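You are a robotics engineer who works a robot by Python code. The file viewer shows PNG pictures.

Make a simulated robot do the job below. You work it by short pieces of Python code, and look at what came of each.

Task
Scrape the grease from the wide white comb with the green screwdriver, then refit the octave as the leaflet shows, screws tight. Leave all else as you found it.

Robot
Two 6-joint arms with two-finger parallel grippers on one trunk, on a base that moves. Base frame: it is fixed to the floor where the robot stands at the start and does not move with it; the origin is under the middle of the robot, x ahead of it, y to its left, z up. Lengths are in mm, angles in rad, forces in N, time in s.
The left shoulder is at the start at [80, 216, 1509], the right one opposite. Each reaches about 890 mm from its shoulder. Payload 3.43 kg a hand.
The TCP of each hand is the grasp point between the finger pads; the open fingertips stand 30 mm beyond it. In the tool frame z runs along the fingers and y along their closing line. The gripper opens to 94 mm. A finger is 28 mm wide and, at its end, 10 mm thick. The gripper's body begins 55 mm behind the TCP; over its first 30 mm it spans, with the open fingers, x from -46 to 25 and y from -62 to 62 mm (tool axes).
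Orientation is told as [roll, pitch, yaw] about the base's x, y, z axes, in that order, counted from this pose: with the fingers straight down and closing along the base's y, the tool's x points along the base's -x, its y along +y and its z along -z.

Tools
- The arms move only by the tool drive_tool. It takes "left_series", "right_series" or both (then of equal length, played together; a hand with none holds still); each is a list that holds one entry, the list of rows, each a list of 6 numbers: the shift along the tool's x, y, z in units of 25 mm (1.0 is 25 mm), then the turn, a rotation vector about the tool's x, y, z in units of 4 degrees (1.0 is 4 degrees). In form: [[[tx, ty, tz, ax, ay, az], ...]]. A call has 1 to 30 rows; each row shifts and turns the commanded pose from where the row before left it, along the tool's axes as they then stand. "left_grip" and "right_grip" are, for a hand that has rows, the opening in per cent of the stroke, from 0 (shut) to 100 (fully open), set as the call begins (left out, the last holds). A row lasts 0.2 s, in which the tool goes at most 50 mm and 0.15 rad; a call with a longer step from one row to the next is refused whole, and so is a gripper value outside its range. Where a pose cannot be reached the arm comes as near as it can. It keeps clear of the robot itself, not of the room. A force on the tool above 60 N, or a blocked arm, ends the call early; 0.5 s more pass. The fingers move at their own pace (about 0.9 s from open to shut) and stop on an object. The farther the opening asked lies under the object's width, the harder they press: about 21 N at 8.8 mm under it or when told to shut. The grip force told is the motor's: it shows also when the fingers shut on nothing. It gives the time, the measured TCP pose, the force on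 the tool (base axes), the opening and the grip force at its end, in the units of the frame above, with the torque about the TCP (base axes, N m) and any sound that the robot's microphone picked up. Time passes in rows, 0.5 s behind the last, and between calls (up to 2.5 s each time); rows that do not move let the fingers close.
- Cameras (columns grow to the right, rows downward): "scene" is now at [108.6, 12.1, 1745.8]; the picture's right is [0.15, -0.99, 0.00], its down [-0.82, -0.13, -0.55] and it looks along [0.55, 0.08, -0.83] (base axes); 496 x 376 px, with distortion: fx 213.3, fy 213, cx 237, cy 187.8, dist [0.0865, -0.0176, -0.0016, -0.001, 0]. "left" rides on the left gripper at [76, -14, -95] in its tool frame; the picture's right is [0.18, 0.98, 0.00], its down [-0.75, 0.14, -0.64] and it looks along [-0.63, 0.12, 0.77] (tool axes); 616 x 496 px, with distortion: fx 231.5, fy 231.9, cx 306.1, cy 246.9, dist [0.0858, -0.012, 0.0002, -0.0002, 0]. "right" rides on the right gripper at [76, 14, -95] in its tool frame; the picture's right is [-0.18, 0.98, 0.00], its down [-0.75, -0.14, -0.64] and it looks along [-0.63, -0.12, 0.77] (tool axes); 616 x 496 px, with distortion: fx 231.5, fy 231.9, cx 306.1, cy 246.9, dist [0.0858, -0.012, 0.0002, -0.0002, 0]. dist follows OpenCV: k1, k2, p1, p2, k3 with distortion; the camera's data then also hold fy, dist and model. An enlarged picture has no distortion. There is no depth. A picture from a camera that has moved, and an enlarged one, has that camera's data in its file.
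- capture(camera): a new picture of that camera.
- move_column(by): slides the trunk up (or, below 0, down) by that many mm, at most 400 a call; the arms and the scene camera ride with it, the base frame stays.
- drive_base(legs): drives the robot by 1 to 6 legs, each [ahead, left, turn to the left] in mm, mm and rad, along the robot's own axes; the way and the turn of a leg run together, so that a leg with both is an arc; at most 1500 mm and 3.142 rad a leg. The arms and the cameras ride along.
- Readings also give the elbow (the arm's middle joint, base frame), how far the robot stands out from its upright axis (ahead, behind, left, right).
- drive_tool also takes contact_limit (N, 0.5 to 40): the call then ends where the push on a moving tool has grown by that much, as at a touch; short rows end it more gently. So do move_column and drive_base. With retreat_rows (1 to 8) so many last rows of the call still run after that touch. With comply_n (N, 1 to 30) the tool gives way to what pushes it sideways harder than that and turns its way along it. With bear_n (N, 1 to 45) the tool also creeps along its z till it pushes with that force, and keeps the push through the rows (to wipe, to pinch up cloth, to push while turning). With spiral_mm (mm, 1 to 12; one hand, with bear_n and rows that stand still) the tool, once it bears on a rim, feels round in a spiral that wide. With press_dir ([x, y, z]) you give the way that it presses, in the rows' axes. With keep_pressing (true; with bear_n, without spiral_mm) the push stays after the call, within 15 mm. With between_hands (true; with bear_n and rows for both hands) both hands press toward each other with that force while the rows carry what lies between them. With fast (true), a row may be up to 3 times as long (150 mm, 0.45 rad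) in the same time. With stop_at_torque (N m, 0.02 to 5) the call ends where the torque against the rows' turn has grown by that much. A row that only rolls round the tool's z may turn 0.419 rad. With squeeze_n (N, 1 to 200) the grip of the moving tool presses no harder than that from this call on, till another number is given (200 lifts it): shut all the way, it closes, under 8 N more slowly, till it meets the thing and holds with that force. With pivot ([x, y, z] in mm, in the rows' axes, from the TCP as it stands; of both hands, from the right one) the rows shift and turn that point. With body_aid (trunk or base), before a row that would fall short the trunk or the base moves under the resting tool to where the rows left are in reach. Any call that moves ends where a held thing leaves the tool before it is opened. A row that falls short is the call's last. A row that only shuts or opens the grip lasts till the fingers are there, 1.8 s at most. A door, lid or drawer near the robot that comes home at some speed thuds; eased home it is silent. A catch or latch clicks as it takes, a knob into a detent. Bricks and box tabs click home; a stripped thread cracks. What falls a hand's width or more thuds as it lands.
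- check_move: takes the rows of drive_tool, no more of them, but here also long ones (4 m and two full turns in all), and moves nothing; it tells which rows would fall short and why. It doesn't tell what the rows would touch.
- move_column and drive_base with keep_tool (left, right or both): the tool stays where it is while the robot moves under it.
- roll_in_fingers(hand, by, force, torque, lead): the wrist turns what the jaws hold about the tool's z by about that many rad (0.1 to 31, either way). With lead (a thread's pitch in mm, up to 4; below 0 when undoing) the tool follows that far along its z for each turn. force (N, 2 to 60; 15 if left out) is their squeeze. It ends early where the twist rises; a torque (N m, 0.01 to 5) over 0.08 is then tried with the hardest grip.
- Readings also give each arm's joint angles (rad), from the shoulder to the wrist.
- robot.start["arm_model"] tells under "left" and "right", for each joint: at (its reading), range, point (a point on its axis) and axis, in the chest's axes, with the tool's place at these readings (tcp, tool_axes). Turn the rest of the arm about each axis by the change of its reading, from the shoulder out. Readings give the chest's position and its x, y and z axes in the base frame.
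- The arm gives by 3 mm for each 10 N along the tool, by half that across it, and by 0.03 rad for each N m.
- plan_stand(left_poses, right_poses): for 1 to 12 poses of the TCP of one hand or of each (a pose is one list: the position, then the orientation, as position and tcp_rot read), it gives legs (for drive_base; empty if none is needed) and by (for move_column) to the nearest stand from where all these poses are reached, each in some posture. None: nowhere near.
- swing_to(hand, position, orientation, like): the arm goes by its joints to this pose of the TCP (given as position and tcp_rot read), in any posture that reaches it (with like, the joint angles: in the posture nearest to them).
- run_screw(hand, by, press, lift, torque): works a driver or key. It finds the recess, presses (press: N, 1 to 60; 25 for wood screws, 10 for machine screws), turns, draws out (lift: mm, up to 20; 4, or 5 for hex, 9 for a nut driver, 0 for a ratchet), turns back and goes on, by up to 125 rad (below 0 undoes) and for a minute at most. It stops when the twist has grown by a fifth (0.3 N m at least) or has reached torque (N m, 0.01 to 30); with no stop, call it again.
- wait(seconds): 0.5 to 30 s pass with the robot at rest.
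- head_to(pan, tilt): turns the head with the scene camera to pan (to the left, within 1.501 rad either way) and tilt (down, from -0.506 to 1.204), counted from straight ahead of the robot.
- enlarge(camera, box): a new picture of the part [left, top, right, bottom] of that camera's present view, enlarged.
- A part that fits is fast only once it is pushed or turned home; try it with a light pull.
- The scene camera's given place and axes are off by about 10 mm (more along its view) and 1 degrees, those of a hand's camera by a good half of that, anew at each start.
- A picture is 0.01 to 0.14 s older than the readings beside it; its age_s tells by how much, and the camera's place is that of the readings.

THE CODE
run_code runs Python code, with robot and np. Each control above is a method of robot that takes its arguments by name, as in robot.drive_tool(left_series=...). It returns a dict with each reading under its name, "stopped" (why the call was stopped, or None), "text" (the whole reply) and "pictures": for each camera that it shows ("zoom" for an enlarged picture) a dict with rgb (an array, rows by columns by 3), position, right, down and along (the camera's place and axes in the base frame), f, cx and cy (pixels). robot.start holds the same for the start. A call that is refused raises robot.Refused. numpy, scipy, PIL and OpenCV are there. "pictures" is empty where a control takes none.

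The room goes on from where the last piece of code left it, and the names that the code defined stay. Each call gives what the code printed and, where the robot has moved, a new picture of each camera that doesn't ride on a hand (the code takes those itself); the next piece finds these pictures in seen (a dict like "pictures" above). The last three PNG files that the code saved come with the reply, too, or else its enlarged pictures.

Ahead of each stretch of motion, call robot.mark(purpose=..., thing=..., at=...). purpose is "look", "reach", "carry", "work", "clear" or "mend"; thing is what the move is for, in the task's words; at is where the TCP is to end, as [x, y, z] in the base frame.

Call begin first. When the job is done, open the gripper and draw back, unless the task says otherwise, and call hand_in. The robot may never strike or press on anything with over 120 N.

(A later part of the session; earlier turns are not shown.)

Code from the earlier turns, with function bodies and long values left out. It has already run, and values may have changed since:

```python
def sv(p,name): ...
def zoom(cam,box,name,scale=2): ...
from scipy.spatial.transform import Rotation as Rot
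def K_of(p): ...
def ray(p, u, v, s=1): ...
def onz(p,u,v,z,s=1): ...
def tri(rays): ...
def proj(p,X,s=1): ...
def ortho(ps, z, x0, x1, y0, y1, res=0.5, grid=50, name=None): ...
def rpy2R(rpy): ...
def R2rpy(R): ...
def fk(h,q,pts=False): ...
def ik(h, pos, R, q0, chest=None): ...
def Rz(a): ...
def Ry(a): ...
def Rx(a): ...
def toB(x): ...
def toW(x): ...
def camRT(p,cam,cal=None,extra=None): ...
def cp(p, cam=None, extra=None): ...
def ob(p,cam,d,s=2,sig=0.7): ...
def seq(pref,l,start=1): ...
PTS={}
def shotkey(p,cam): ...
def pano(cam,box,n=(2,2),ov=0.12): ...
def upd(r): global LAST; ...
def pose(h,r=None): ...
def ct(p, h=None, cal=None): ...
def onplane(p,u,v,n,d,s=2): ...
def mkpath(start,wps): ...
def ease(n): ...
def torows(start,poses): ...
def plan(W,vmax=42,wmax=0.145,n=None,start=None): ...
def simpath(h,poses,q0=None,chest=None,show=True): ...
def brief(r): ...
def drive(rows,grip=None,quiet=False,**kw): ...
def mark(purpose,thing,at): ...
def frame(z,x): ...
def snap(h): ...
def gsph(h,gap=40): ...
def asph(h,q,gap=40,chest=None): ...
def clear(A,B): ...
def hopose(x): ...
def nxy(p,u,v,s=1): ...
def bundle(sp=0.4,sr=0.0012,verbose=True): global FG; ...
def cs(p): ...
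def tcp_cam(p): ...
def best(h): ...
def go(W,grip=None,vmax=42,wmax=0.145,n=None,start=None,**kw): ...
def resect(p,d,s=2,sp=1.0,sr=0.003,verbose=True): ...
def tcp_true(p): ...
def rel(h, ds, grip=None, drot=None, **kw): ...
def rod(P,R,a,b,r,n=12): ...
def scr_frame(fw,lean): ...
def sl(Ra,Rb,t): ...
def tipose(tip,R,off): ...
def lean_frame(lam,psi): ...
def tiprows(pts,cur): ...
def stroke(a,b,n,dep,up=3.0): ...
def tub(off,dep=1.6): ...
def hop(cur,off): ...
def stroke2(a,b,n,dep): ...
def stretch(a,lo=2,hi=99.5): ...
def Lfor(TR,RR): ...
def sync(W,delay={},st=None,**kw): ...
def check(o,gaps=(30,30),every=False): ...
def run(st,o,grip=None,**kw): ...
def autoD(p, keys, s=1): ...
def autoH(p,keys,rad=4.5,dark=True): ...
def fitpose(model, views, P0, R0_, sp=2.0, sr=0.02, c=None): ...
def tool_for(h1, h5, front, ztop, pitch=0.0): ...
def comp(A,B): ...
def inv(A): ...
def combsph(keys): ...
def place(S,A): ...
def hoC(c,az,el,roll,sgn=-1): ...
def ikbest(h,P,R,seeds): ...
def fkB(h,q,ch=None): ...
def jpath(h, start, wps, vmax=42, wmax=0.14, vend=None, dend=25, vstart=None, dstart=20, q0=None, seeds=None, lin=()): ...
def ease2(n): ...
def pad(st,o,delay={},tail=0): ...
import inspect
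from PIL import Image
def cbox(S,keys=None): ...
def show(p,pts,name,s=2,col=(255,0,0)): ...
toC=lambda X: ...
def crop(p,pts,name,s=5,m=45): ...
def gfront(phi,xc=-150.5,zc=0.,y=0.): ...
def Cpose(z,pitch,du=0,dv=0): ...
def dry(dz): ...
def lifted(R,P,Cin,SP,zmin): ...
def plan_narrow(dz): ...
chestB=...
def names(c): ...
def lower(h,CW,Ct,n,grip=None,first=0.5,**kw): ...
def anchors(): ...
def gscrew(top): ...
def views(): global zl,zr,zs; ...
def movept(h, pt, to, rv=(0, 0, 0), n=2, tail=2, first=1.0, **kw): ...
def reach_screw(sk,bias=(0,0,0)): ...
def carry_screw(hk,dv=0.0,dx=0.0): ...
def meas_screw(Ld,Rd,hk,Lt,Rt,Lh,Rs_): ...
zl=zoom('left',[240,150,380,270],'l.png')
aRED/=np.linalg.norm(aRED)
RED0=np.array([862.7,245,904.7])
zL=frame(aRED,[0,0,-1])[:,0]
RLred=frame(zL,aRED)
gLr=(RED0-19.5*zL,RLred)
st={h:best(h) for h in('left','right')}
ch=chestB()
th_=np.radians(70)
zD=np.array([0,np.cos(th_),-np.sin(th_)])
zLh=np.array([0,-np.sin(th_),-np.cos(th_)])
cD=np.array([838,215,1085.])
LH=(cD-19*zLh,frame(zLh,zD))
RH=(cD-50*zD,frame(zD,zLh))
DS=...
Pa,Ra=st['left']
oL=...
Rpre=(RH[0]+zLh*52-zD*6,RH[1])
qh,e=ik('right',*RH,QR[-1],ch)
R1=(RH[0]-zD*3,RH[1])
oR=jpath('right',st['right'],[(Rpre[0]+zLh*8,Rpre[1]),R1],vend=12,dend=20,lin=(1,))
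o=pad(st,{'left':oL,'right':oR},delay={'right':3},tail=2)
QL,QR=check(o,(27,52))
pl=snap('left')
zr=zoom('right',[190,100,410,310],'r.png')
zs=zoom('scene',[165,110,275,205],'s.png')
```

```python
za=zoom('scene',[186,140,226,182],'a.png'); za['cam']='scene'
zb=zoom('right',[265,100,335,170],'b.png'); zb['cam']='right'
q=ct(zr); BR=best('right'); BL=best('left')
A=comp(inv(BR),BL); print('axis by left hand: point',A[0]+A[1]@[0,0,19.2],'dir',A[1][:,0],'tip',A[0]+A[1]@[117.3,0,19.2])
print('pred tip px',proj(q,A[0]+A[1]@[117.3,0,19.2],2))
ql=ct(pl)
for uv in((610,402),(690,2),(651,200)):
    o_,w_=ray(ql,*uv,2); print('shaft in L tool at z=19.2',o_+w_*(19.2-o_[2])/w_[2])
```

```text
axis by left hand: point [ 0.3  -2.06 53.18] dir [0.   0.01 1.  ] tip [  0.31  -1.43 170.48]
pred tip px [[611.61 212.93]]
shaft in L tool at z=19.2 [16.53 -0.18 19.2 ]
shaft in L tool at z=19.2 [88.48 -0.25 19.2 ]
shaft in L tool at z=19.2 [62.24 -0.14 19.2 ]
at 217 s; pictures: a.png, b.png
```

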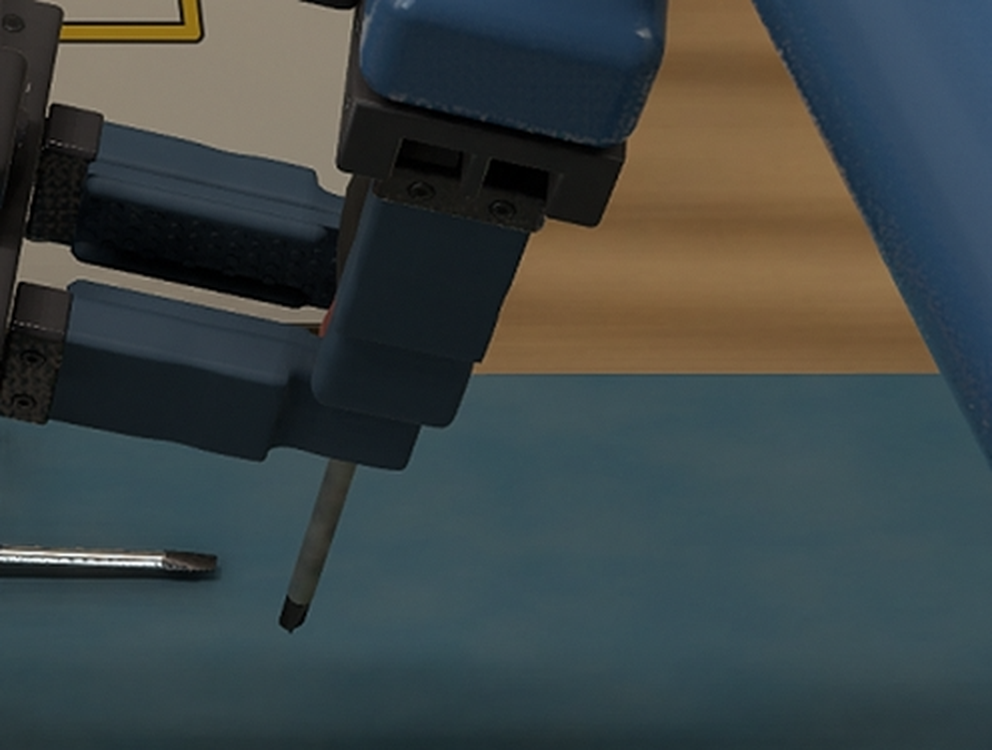

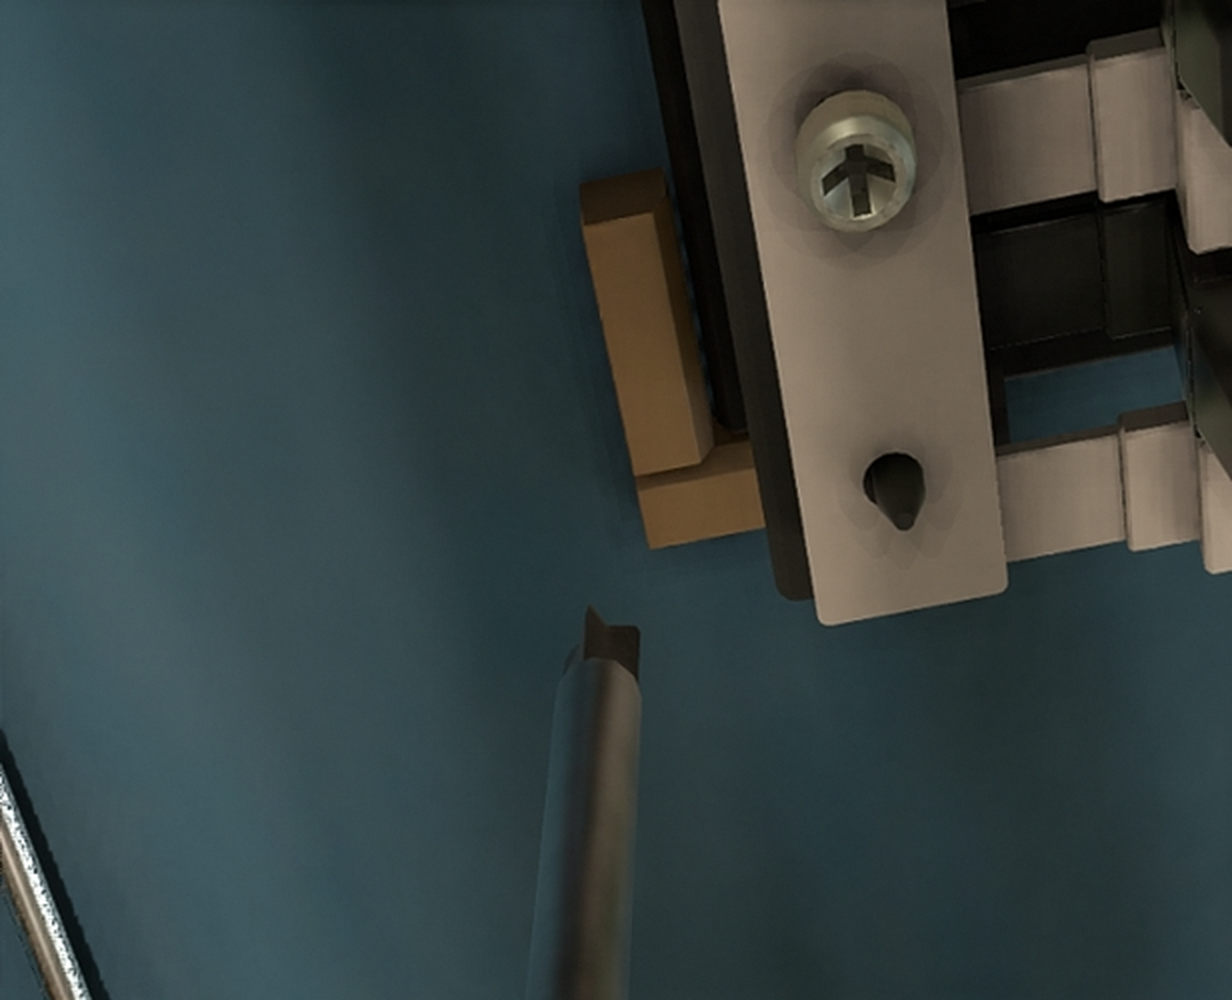

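```python
for k in('Z1','Z2','Z3'): PTS[k][2]=946.5
PTS['Z1'][:2]=[815.6,241.7];PTS['Z2'][:2]=[815.75,201.7];PTS['Z3'][:2]=[815.85,161.7]
zc=zoom('scene',[186,168,230,184],'c.png'); zc['cam']='scene'
resect(zb,{'Z1':(858,182),'PT1':(904,520)})
TR=tcp_true(zb); print('R true',TR[0],'best',BR[0])
za['cam']='scene'; q=cp(za)
tipW,e=tri([ray(cs(zb),603,633,2),ray(q,290,632,2)]); print(tipW,e,'tool',TR[1].T@(tipW-TR[0]))
print('finger end pred',proj(q,[TR[0]+TR[1]@[x_,36.3,30] for x_ in(-13.5,0,13.5)],2),'tool y',TR[1][:,1])
print('axis pred',proj(q,[TR[0]+TR[1]@[0,-2,z_] for z_ in(100,170)],2))
print('screws pred',proj(cp(zc),[PTS[k] for k in('PT1','Z1','Z2','Z3','PT2')],2))
```

```text
resect [0.34 0.19 0.11] [-0.54  0.87  0.41] res [ 0.    0.14  0.11 -0.09]
R true [ 837.54  197.55 1136.87] best [ 837.68  197.44 1136.77]
[838.84 254.   975.44] [0.1970680756773962, 0.1970680756773016] tool [  1.98  -1.25 171.  ]
finger end pred [[315.09 407.58]
 [382.3  421.58]
 [448.84 435.45]] tool y [-1.  0. -0.]
axis pred [[337.   459.83]
 [282.11 624.87]]
screws pred [[111.83 554.9 ]
 [268.82 549.75]
 [480.62 549.69]
 [692.52 549.86]
 [852.61 554.81]]
at 217 s; pictures: c.png
```

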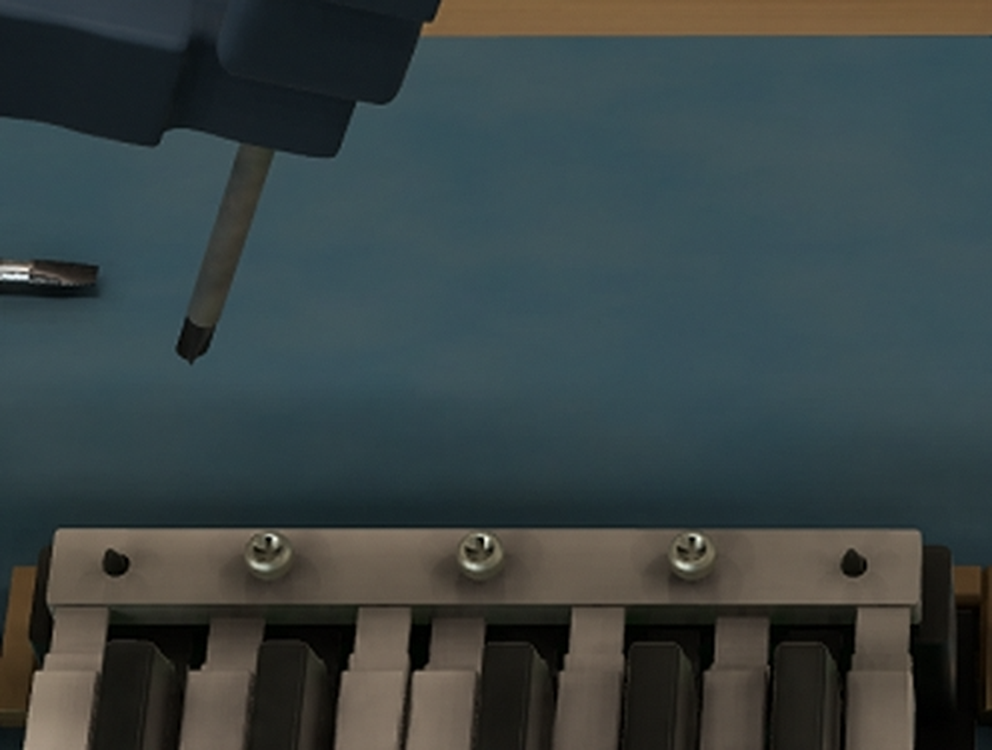

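```python
BR=best('right')
T_=comp(BR,(np.array([0.3,-2.0,4.0]),Rot.from_rotvec([-0.006,0.009,0]).as_matrix()))
mark('reach','red screwdriver',T_[0]); r=run({'right':BR},{'right':[T_,T_,T_]})
za=zoom('scene',[186,140,226,182],'a.png'); za['cam']='scene'
zb=zoom('right',[265,100,335,170],'b.png'); zb['cam']='right'
zr=zoom('right',[190,100,410,310],'r.png'); zr['cam']='right'
```

```text
t=217.2 stopped=None
 L P=[ 840.8  232.6 1093.3] z=[-0.003, -0.94, -0.341] x=[-0.005, 0.341, -0.94] gap=27.1 gf=21.6 F=[-1.  -0.2 -1.3] M=[ 0.    0.02 -0.01]
 R P=[ 839.7  199.1 1132.4] z=[-0.002, 0.332, -0.943] x=[0.003, -0.943, -0.332] gap=51.7 gf=0.1 F=[ 0.1 -0.  -0.2] M=[-0.01 -0.02 -0.03]
 right joints allow a turn about the tool's z of: [4.014, -1.92]
  at right [ 839.57  198.15 1132.88] err [-0.11 -0.37 -0.03] [0.001, -0.005, -0.001]
at 217 s; pictures: scene, a.png, b.png, r.png
```

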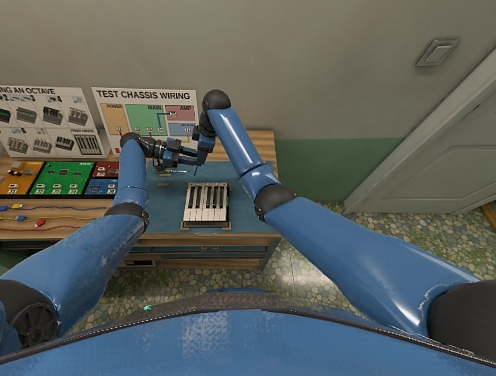

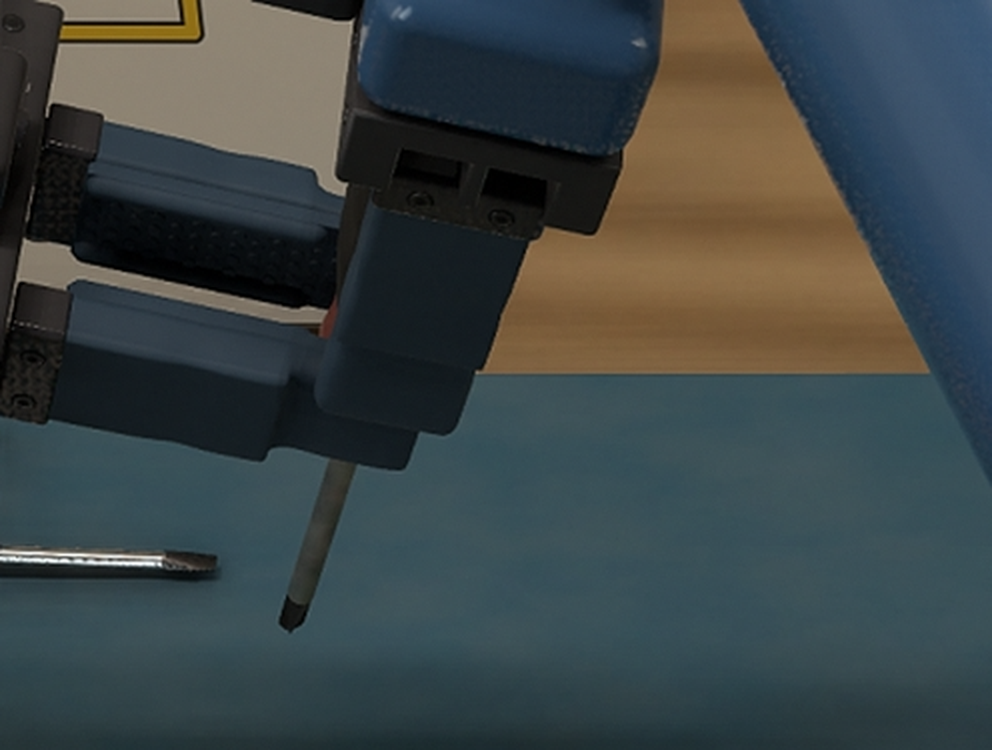

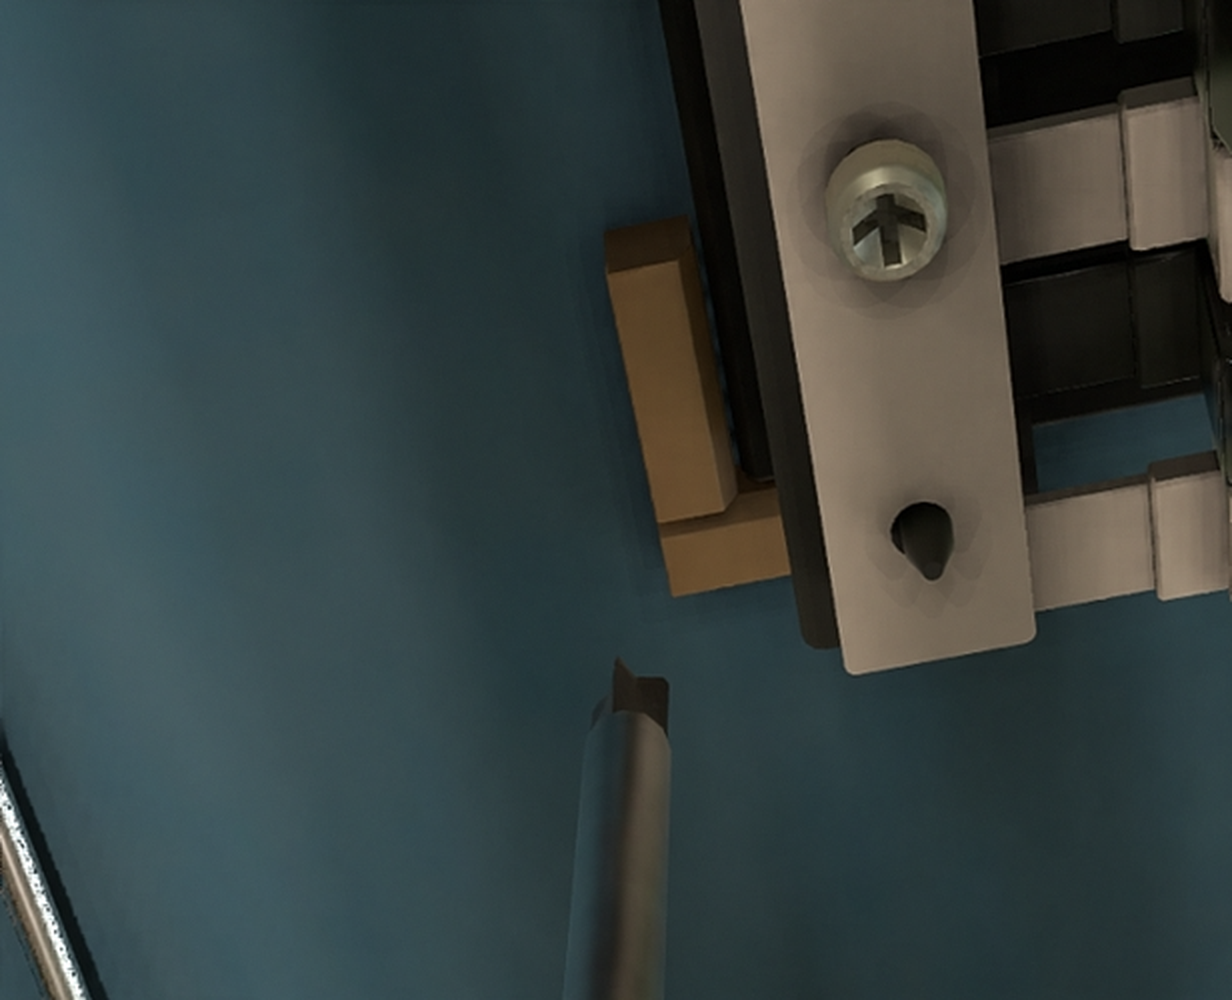

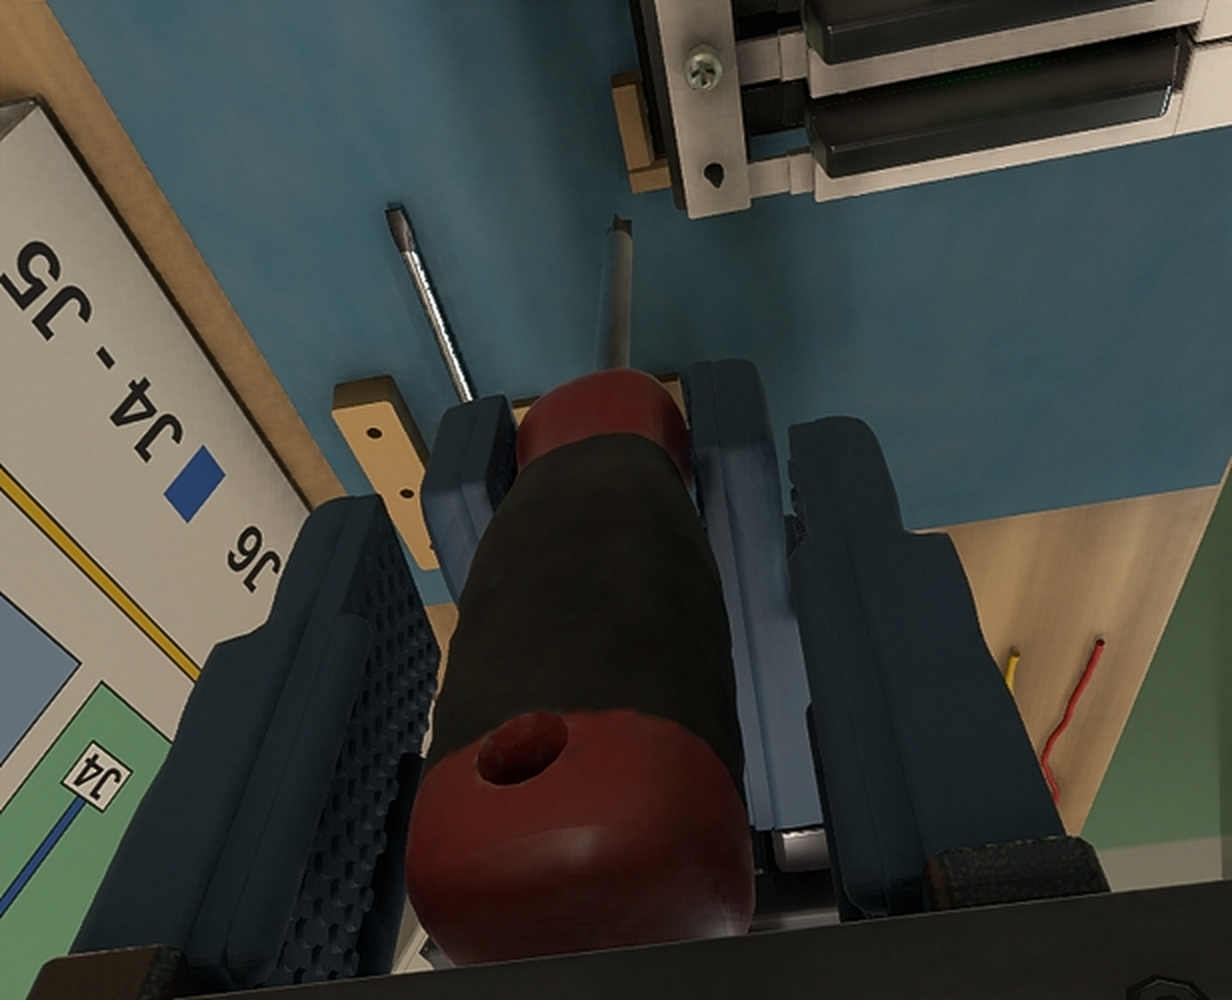

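```python
resect(zb,{'Z1':(889,231),'PT1':(933,570)},verbose=False); TR=tcp_true(zb); q=cp(za)
tipW,e=tri([ray(cs(zb),632,684,2),ray(q,290,632,2)]); TIP=TR[1].T@(tipW-TR[0]); print(tipW,e,'tool',TIP)
o_,w_=ray(q,342,465,2); X=o_+w_*(839.1-o_[0])/w_[0]; print('shaft',TR[1].T@(X-TR[0]))
assert abs(TIP[0])<1.0
r=rel('right',[[0,0,0]]*4,grip=0)
zb=zoom('right',[265,100,335,170],'b.png'); zb['cam']='right'
zr=zoom('right',[190,100,410,310],'r.png'); zr['cam']='right'
```

```text
[838.89 254.13 975.34] [0.2358758788164378, 0.2358758788164898] tool [ -0.85   0.48 167.34]
shaft [-0.88  0.3  97.17]
t=218.6 stopped=None
 L P=[ 840.5  232.6 1093.2] z=[-0.002, -0.94, -0.341] x=[-0.005, 0.341, -0.94] gap=27.1 gf=21.2 F=[-1.  -0.6 -1.5] M=[ 0.01  0.02 -0.03]
 R P=[ 839.6  199.1 1132.4] z=[0.001, 0.332, -0.943] x=[-0.001, -0.943, -0.332] gap=32.7 gf=21.3 F=[ 0.6 -0.8  0.8] M=[-0.03 -0.   -0.01]
 right joints allow a turn about the tool's z of: [4.014, -1.92]
  at [ 839.43  198.24 1132.85]
at 219 s; pictures: scene, b.png, r.png
```

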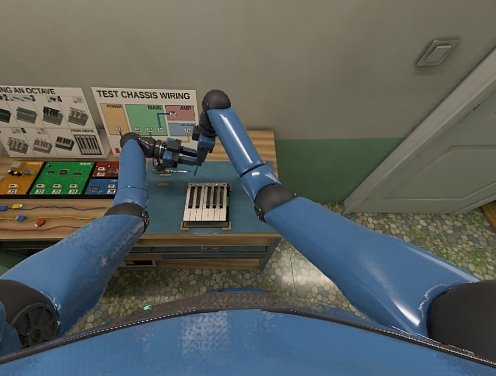

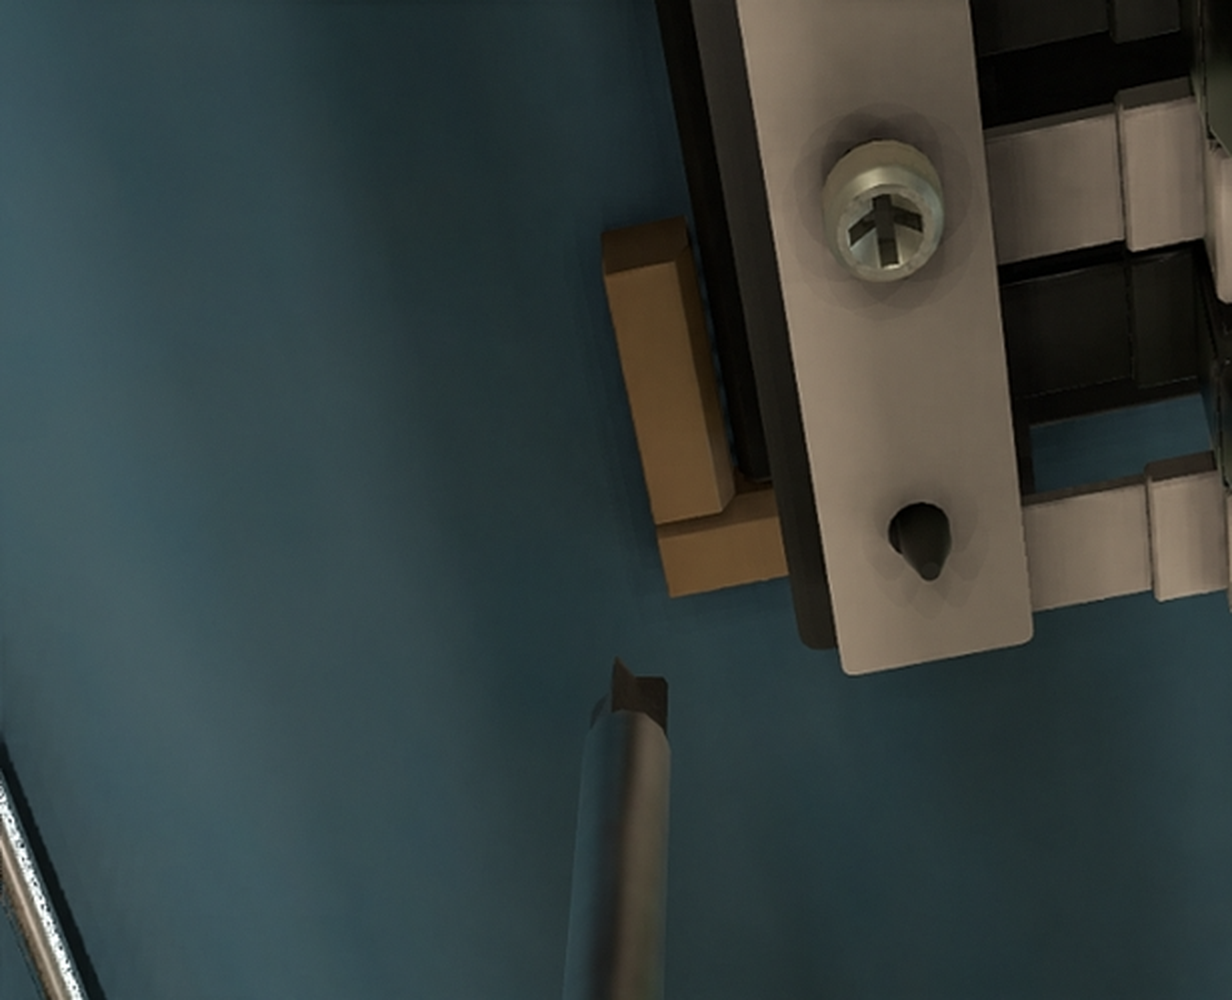

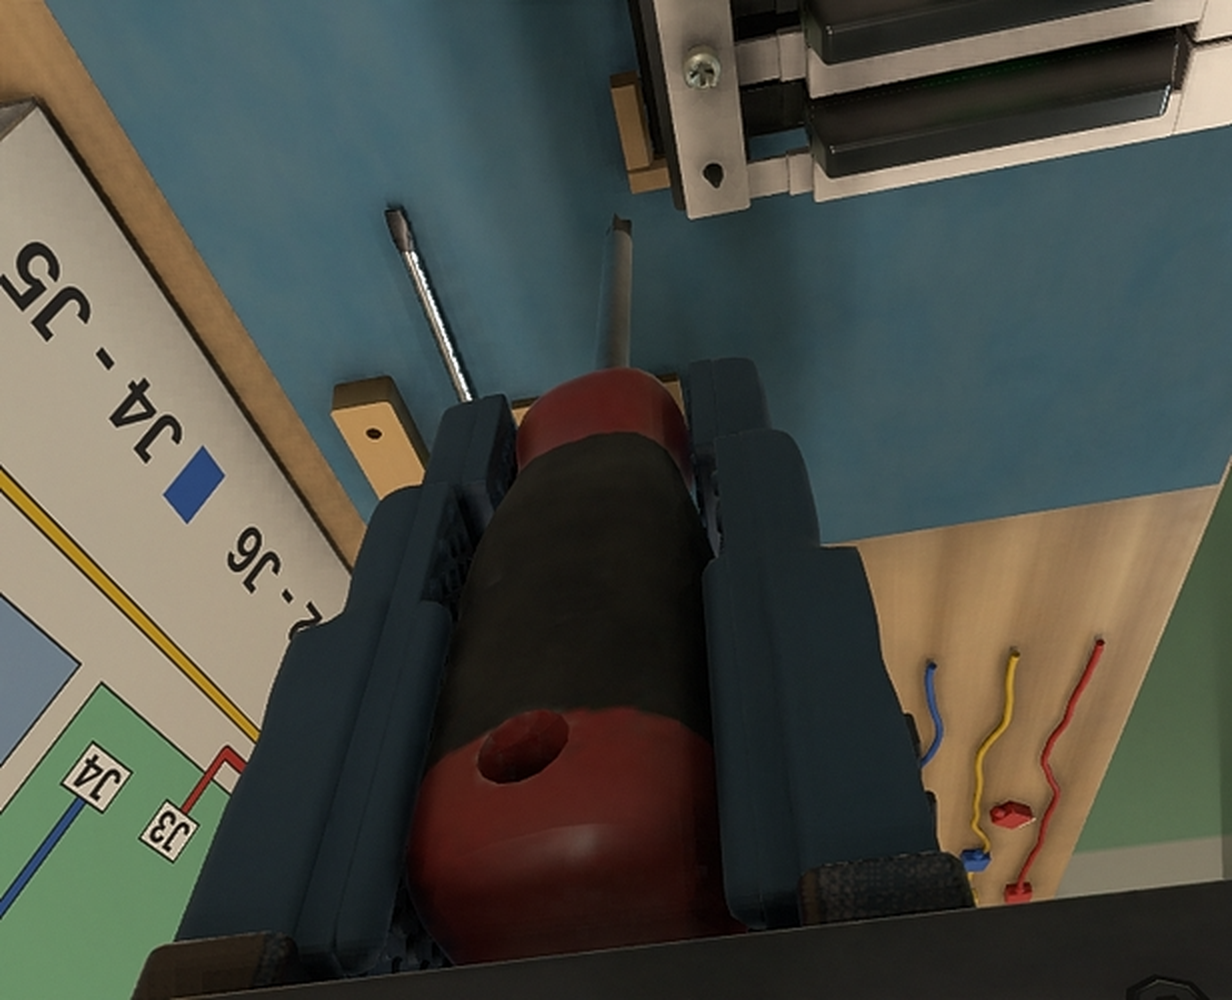

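```python
TIP=np.array([-0.85,0.4,167.3]); RvR=frame([0,0,-1],[0,-1,0])
st={h:best(h) for h in('left','right')}; HOL=st['left']; HOR=st['right']
Lv=(np.array([800,365,1062.]),st['left'][1])
oL=jpath('left',st['left'],[(st['left'][0]-st['left'][1][:,2]*42,st['left'][1]),Lv],vstart=18,lin=(0,))
T1=(PTS['Z1']+[0,0,6.5]-RvR@TIP,RvR)
oR=jpath('right',st['right'],[(T1[0]+[2,-3,8],sl(st['right'][1],RvR,0.9)),T1],vmax=25,wmax=0.1,vend=8,dend=8)
o=pad(st,{'left':oL,'right':oR},delay={'left':3,'right':6},tail=2)
QL,QR=check(o,(42,33)); print([np.round(A[0]+A[1]@TIP).tolist() for A in o['right']])
RS=np.array([(0,0,z_,r_) for z_,r_ in[(-20,17),(0,17),(20,16),(40,14),(55,14),(75,4),(95,4),(115,4),(135,4),(155,4),(165,3)]],float)
print([round(clear(place(RS,A),asph('left',ql,42))) for A,ql in zip(o['right'],QL)])
mark('carry','red screwdriver',T1[0]); r=run(st,o,grip={'left':42})
def views2(k):
    global zl,zr,zs
    pl_=robot.capture(camera='left')['pictures']['left']; pl_['cam']='left'
    c=proj(cp(pl_),PTS[k]+[0,0,6])[0]; zl=zoom('left',[int(c[0]-36),int(c[1]-29),int(c[0]+36),int(c[1]+29)],'l.png'); zl['cam']='left'
    zr=zoom('right',[265,100,335,170],'r.png'); zr['cam']='right'
    zs=zoom('scene',[186,168,230,184],'s.png'); zs['cam']='scene'
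views2('Z1')
```

```text
left rows 13 worst 0.0 max dq 0.11 end [ 0.52  0.68  0.    0.62  1.06 -1.94 -2.02] | min [ 0.27  0.57  0.    0.62  1.06 -1.94 -2.02] max [ 0.52  0.68  0.    0.92  1.19 -1.8  -1.73]
right rows 13 worst 0.0 max dq 0.1 end [-0.66  0.92  0.    0.79  0.   -1.71 -0.91] | min [-0.66  0.75  0.    0.79  0.   -1.73 -1.02] max [-0.49  0.92  0.    1.11  0.3  -1.69 -0.91]
clear [5, 5, 5, 5, 12, 44, 72, 92, 96, 88, 85, 85, 85]
[[839.0, 255.0, 975.0], [839.0, 255.0, 975.0], [839.0, 255.0, 975.0], [839.0, 255.0, 975.0], [839.0, 255.0, 975.0], [839.0, 255.0, 975.0], [838.0, 257.0, 979.0], [833.0, 256.0, 976.0], [824.0, 250.0, 967.0], [816.0, 243.0, 957.0], [816.0, 242.0, 953.0], [816.0, 242.0, 953.0], [816.0, 242.0, 953.0]]
[6, 6, 6, 6, 16, 45, 63, 76, 82, 80, 79, 79, 79]
t=221.8 stopped=None
 L P=[ 797.   362.8 1059.1] z=[-0.0, -0.941, -0.339] x=[-0.007, 0.339, -0.941] gap=42.0 gf=0.0 F=[ 1.4 -0.3 -0.3] M=[ 0.02 -0.   -0.01]
 R P=[ 816.1  241.  1119.2] z=[-0.003, 0.003, -1.0] x=[0.004, -1.0, -0.003] gap=32.7 gf=20.5 F=[ 1.   1.1 -0.6] M=[-0.02  0.04  0.02]
 left joints allow a turn about the tool's z of: [0.873, -4.887] / right joints allow a turn about the tool's z of: [3.84, -2.094]
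  at left [ 798.26  363.83 1059.36] err [-1.74 -1.17 -2.64] [-0.004, 0.002, 0.003]
  at right [ 815.9   241.07 1119.62] err [-0.1   0.22 -0.68] [0.003, 0.004, 0.003]
at 222 s; pictures: scene, l.png, r.png, s.png
```

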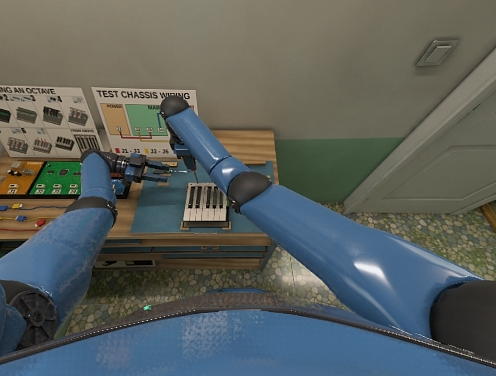

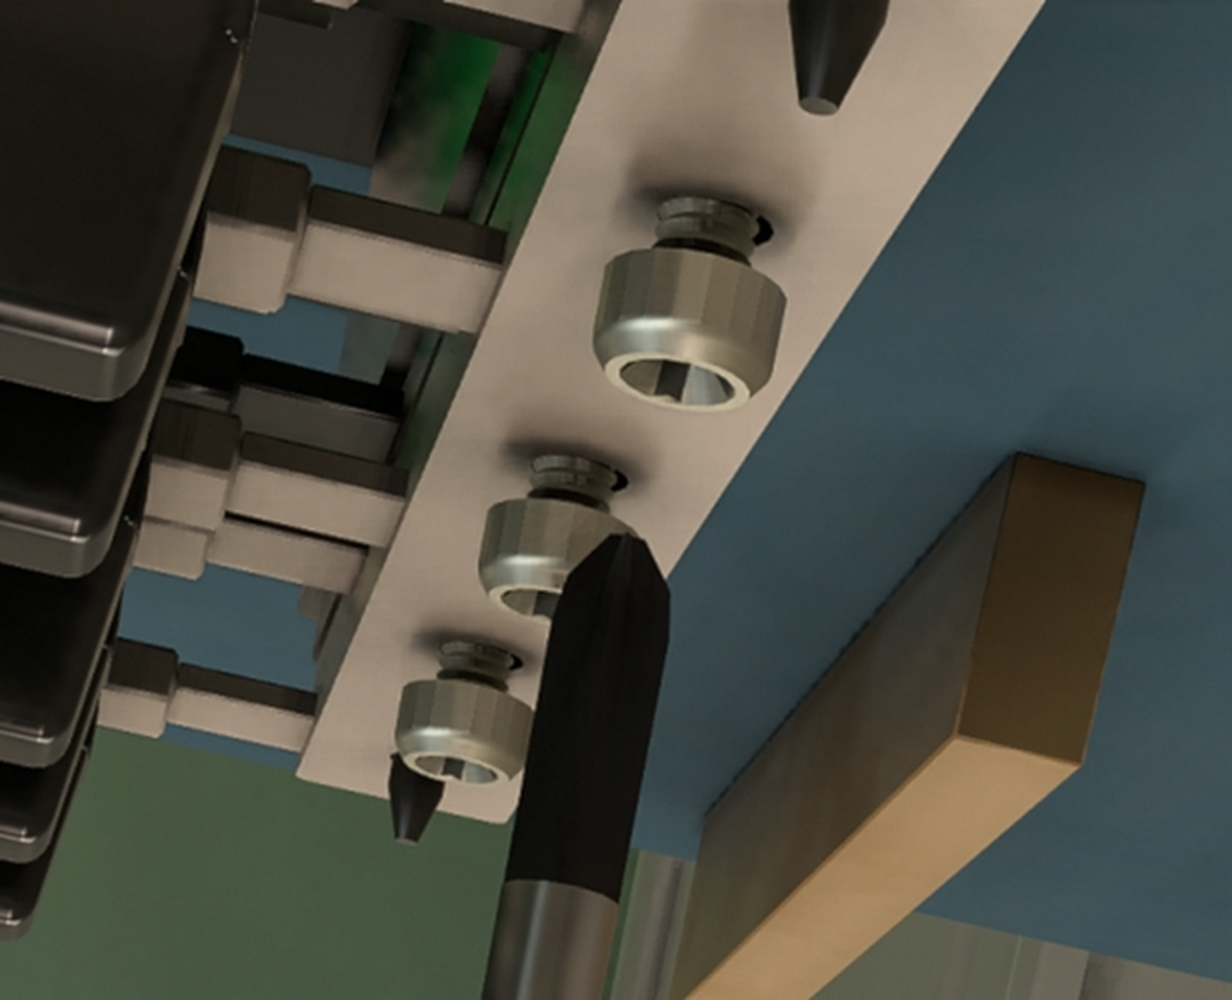

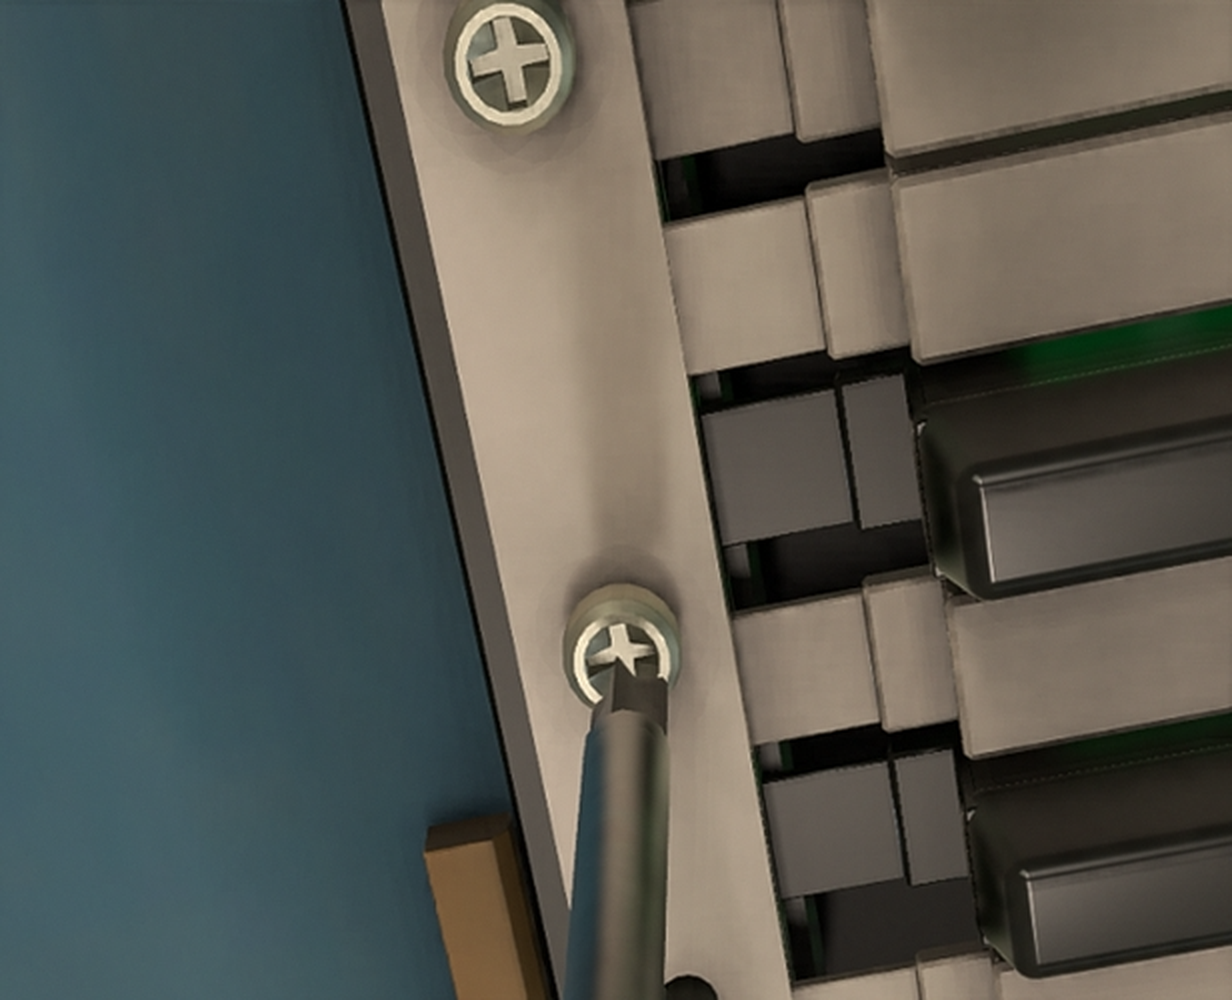

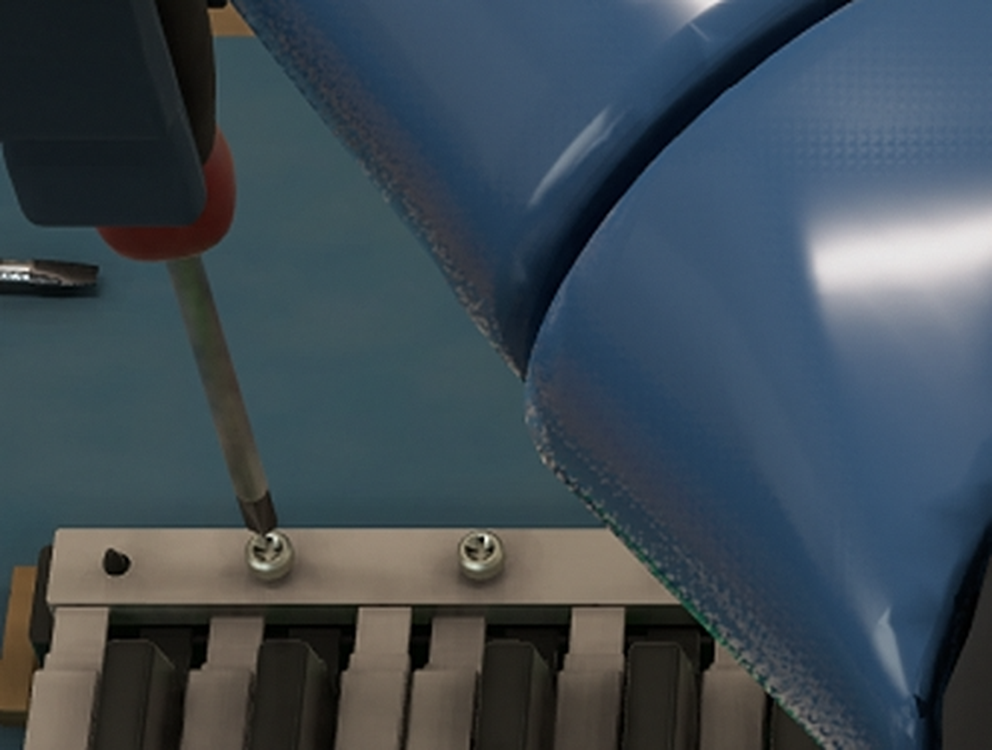

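```python
resect(zl,{'Z1':(677,382),'PT1':(819,106),'Z3':(457,768),'PT2':(407,840)}); resect(zr,{'Z1':(622,662),'Z2':(510,64)})
hd,e1=tri([ray(cs(zl),677,382,2),ray(cs(zr),622,662,2)]); tp,e2=tri([ray(cs(zl),623,535,2),ray(cs(zr),631,684,2)])
print(hd,e1,tp,e2,'d',tp-hd); TR=tcp_true(zr); print('tip in tool',TR[1].T@(tp-TR[0]),'z',TR[1][:,2])
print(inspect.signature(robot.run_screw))
```

```text
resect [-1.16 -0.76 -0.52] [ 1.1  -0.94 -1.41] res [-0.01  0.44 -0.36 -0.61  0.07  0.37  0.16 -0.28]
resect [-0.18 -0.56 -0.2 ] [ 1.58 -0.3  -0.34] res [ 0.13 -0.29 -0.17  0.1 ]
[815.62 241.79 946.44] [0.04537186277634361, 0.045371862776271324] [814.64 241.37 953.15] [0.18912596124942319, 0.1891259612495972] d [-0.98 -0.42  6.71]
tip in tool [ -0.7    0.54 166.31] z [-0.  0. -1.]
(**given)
at 222 s; pictures: none, as the robot has not moved
```

```python
mark('work','screw',best('right')[0]+[0,0,-12])
r=upd(robot.run_screw(hand='right',by=45,press=14,lift=4)); brief(r); print({k:v for k,v in r.items() if not k.startswith(('left_','right_')) and k not in('pictures','text')})
views2('Z1')
```

```text
t=287.2 stopped=None
 L P=[ 797.2  363.8 1060.8] z=[-0.001, -0.942, -0.335] x=[-0.006, 0.335, -0.942] gap=42.0 gf=0.1 F=[ 0.  -0.8 -0.5] M=[ 0.02 -0.01 -0.01]
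 R P=[ 816.2  243.7 1113.2] z=[-0.012, -0.02, -1.0] x=[0.216, 0.976, -0.022] gap=32.7 gf=21.3 F=[ 0.2  0.3 -1.2] M=[-0.01 -0.03  0.03]
 turned: 11.414
{'stopped': None, 'clock': 287.2, 'trunk travel left (down, up)': [-840.0, 0.0], 'robot x, y, heading': [216.6, 117.4, 0.223], 'stands out': [635.0, 390.0, 542.0, 366.0], 'chest position': [219.2, 119.7, 1509.4], 'chest axes': [[0.9749, 0.2225, -0.0007], [-0.2225, 0.9749, -0.0003], [0.0006, 0.0004, 1.0]], 'head pan, tilt': [0.0, 1.051], 'turned': 11.414}
at 287 s; pictures: scene, l.png, r.png, s.png
```

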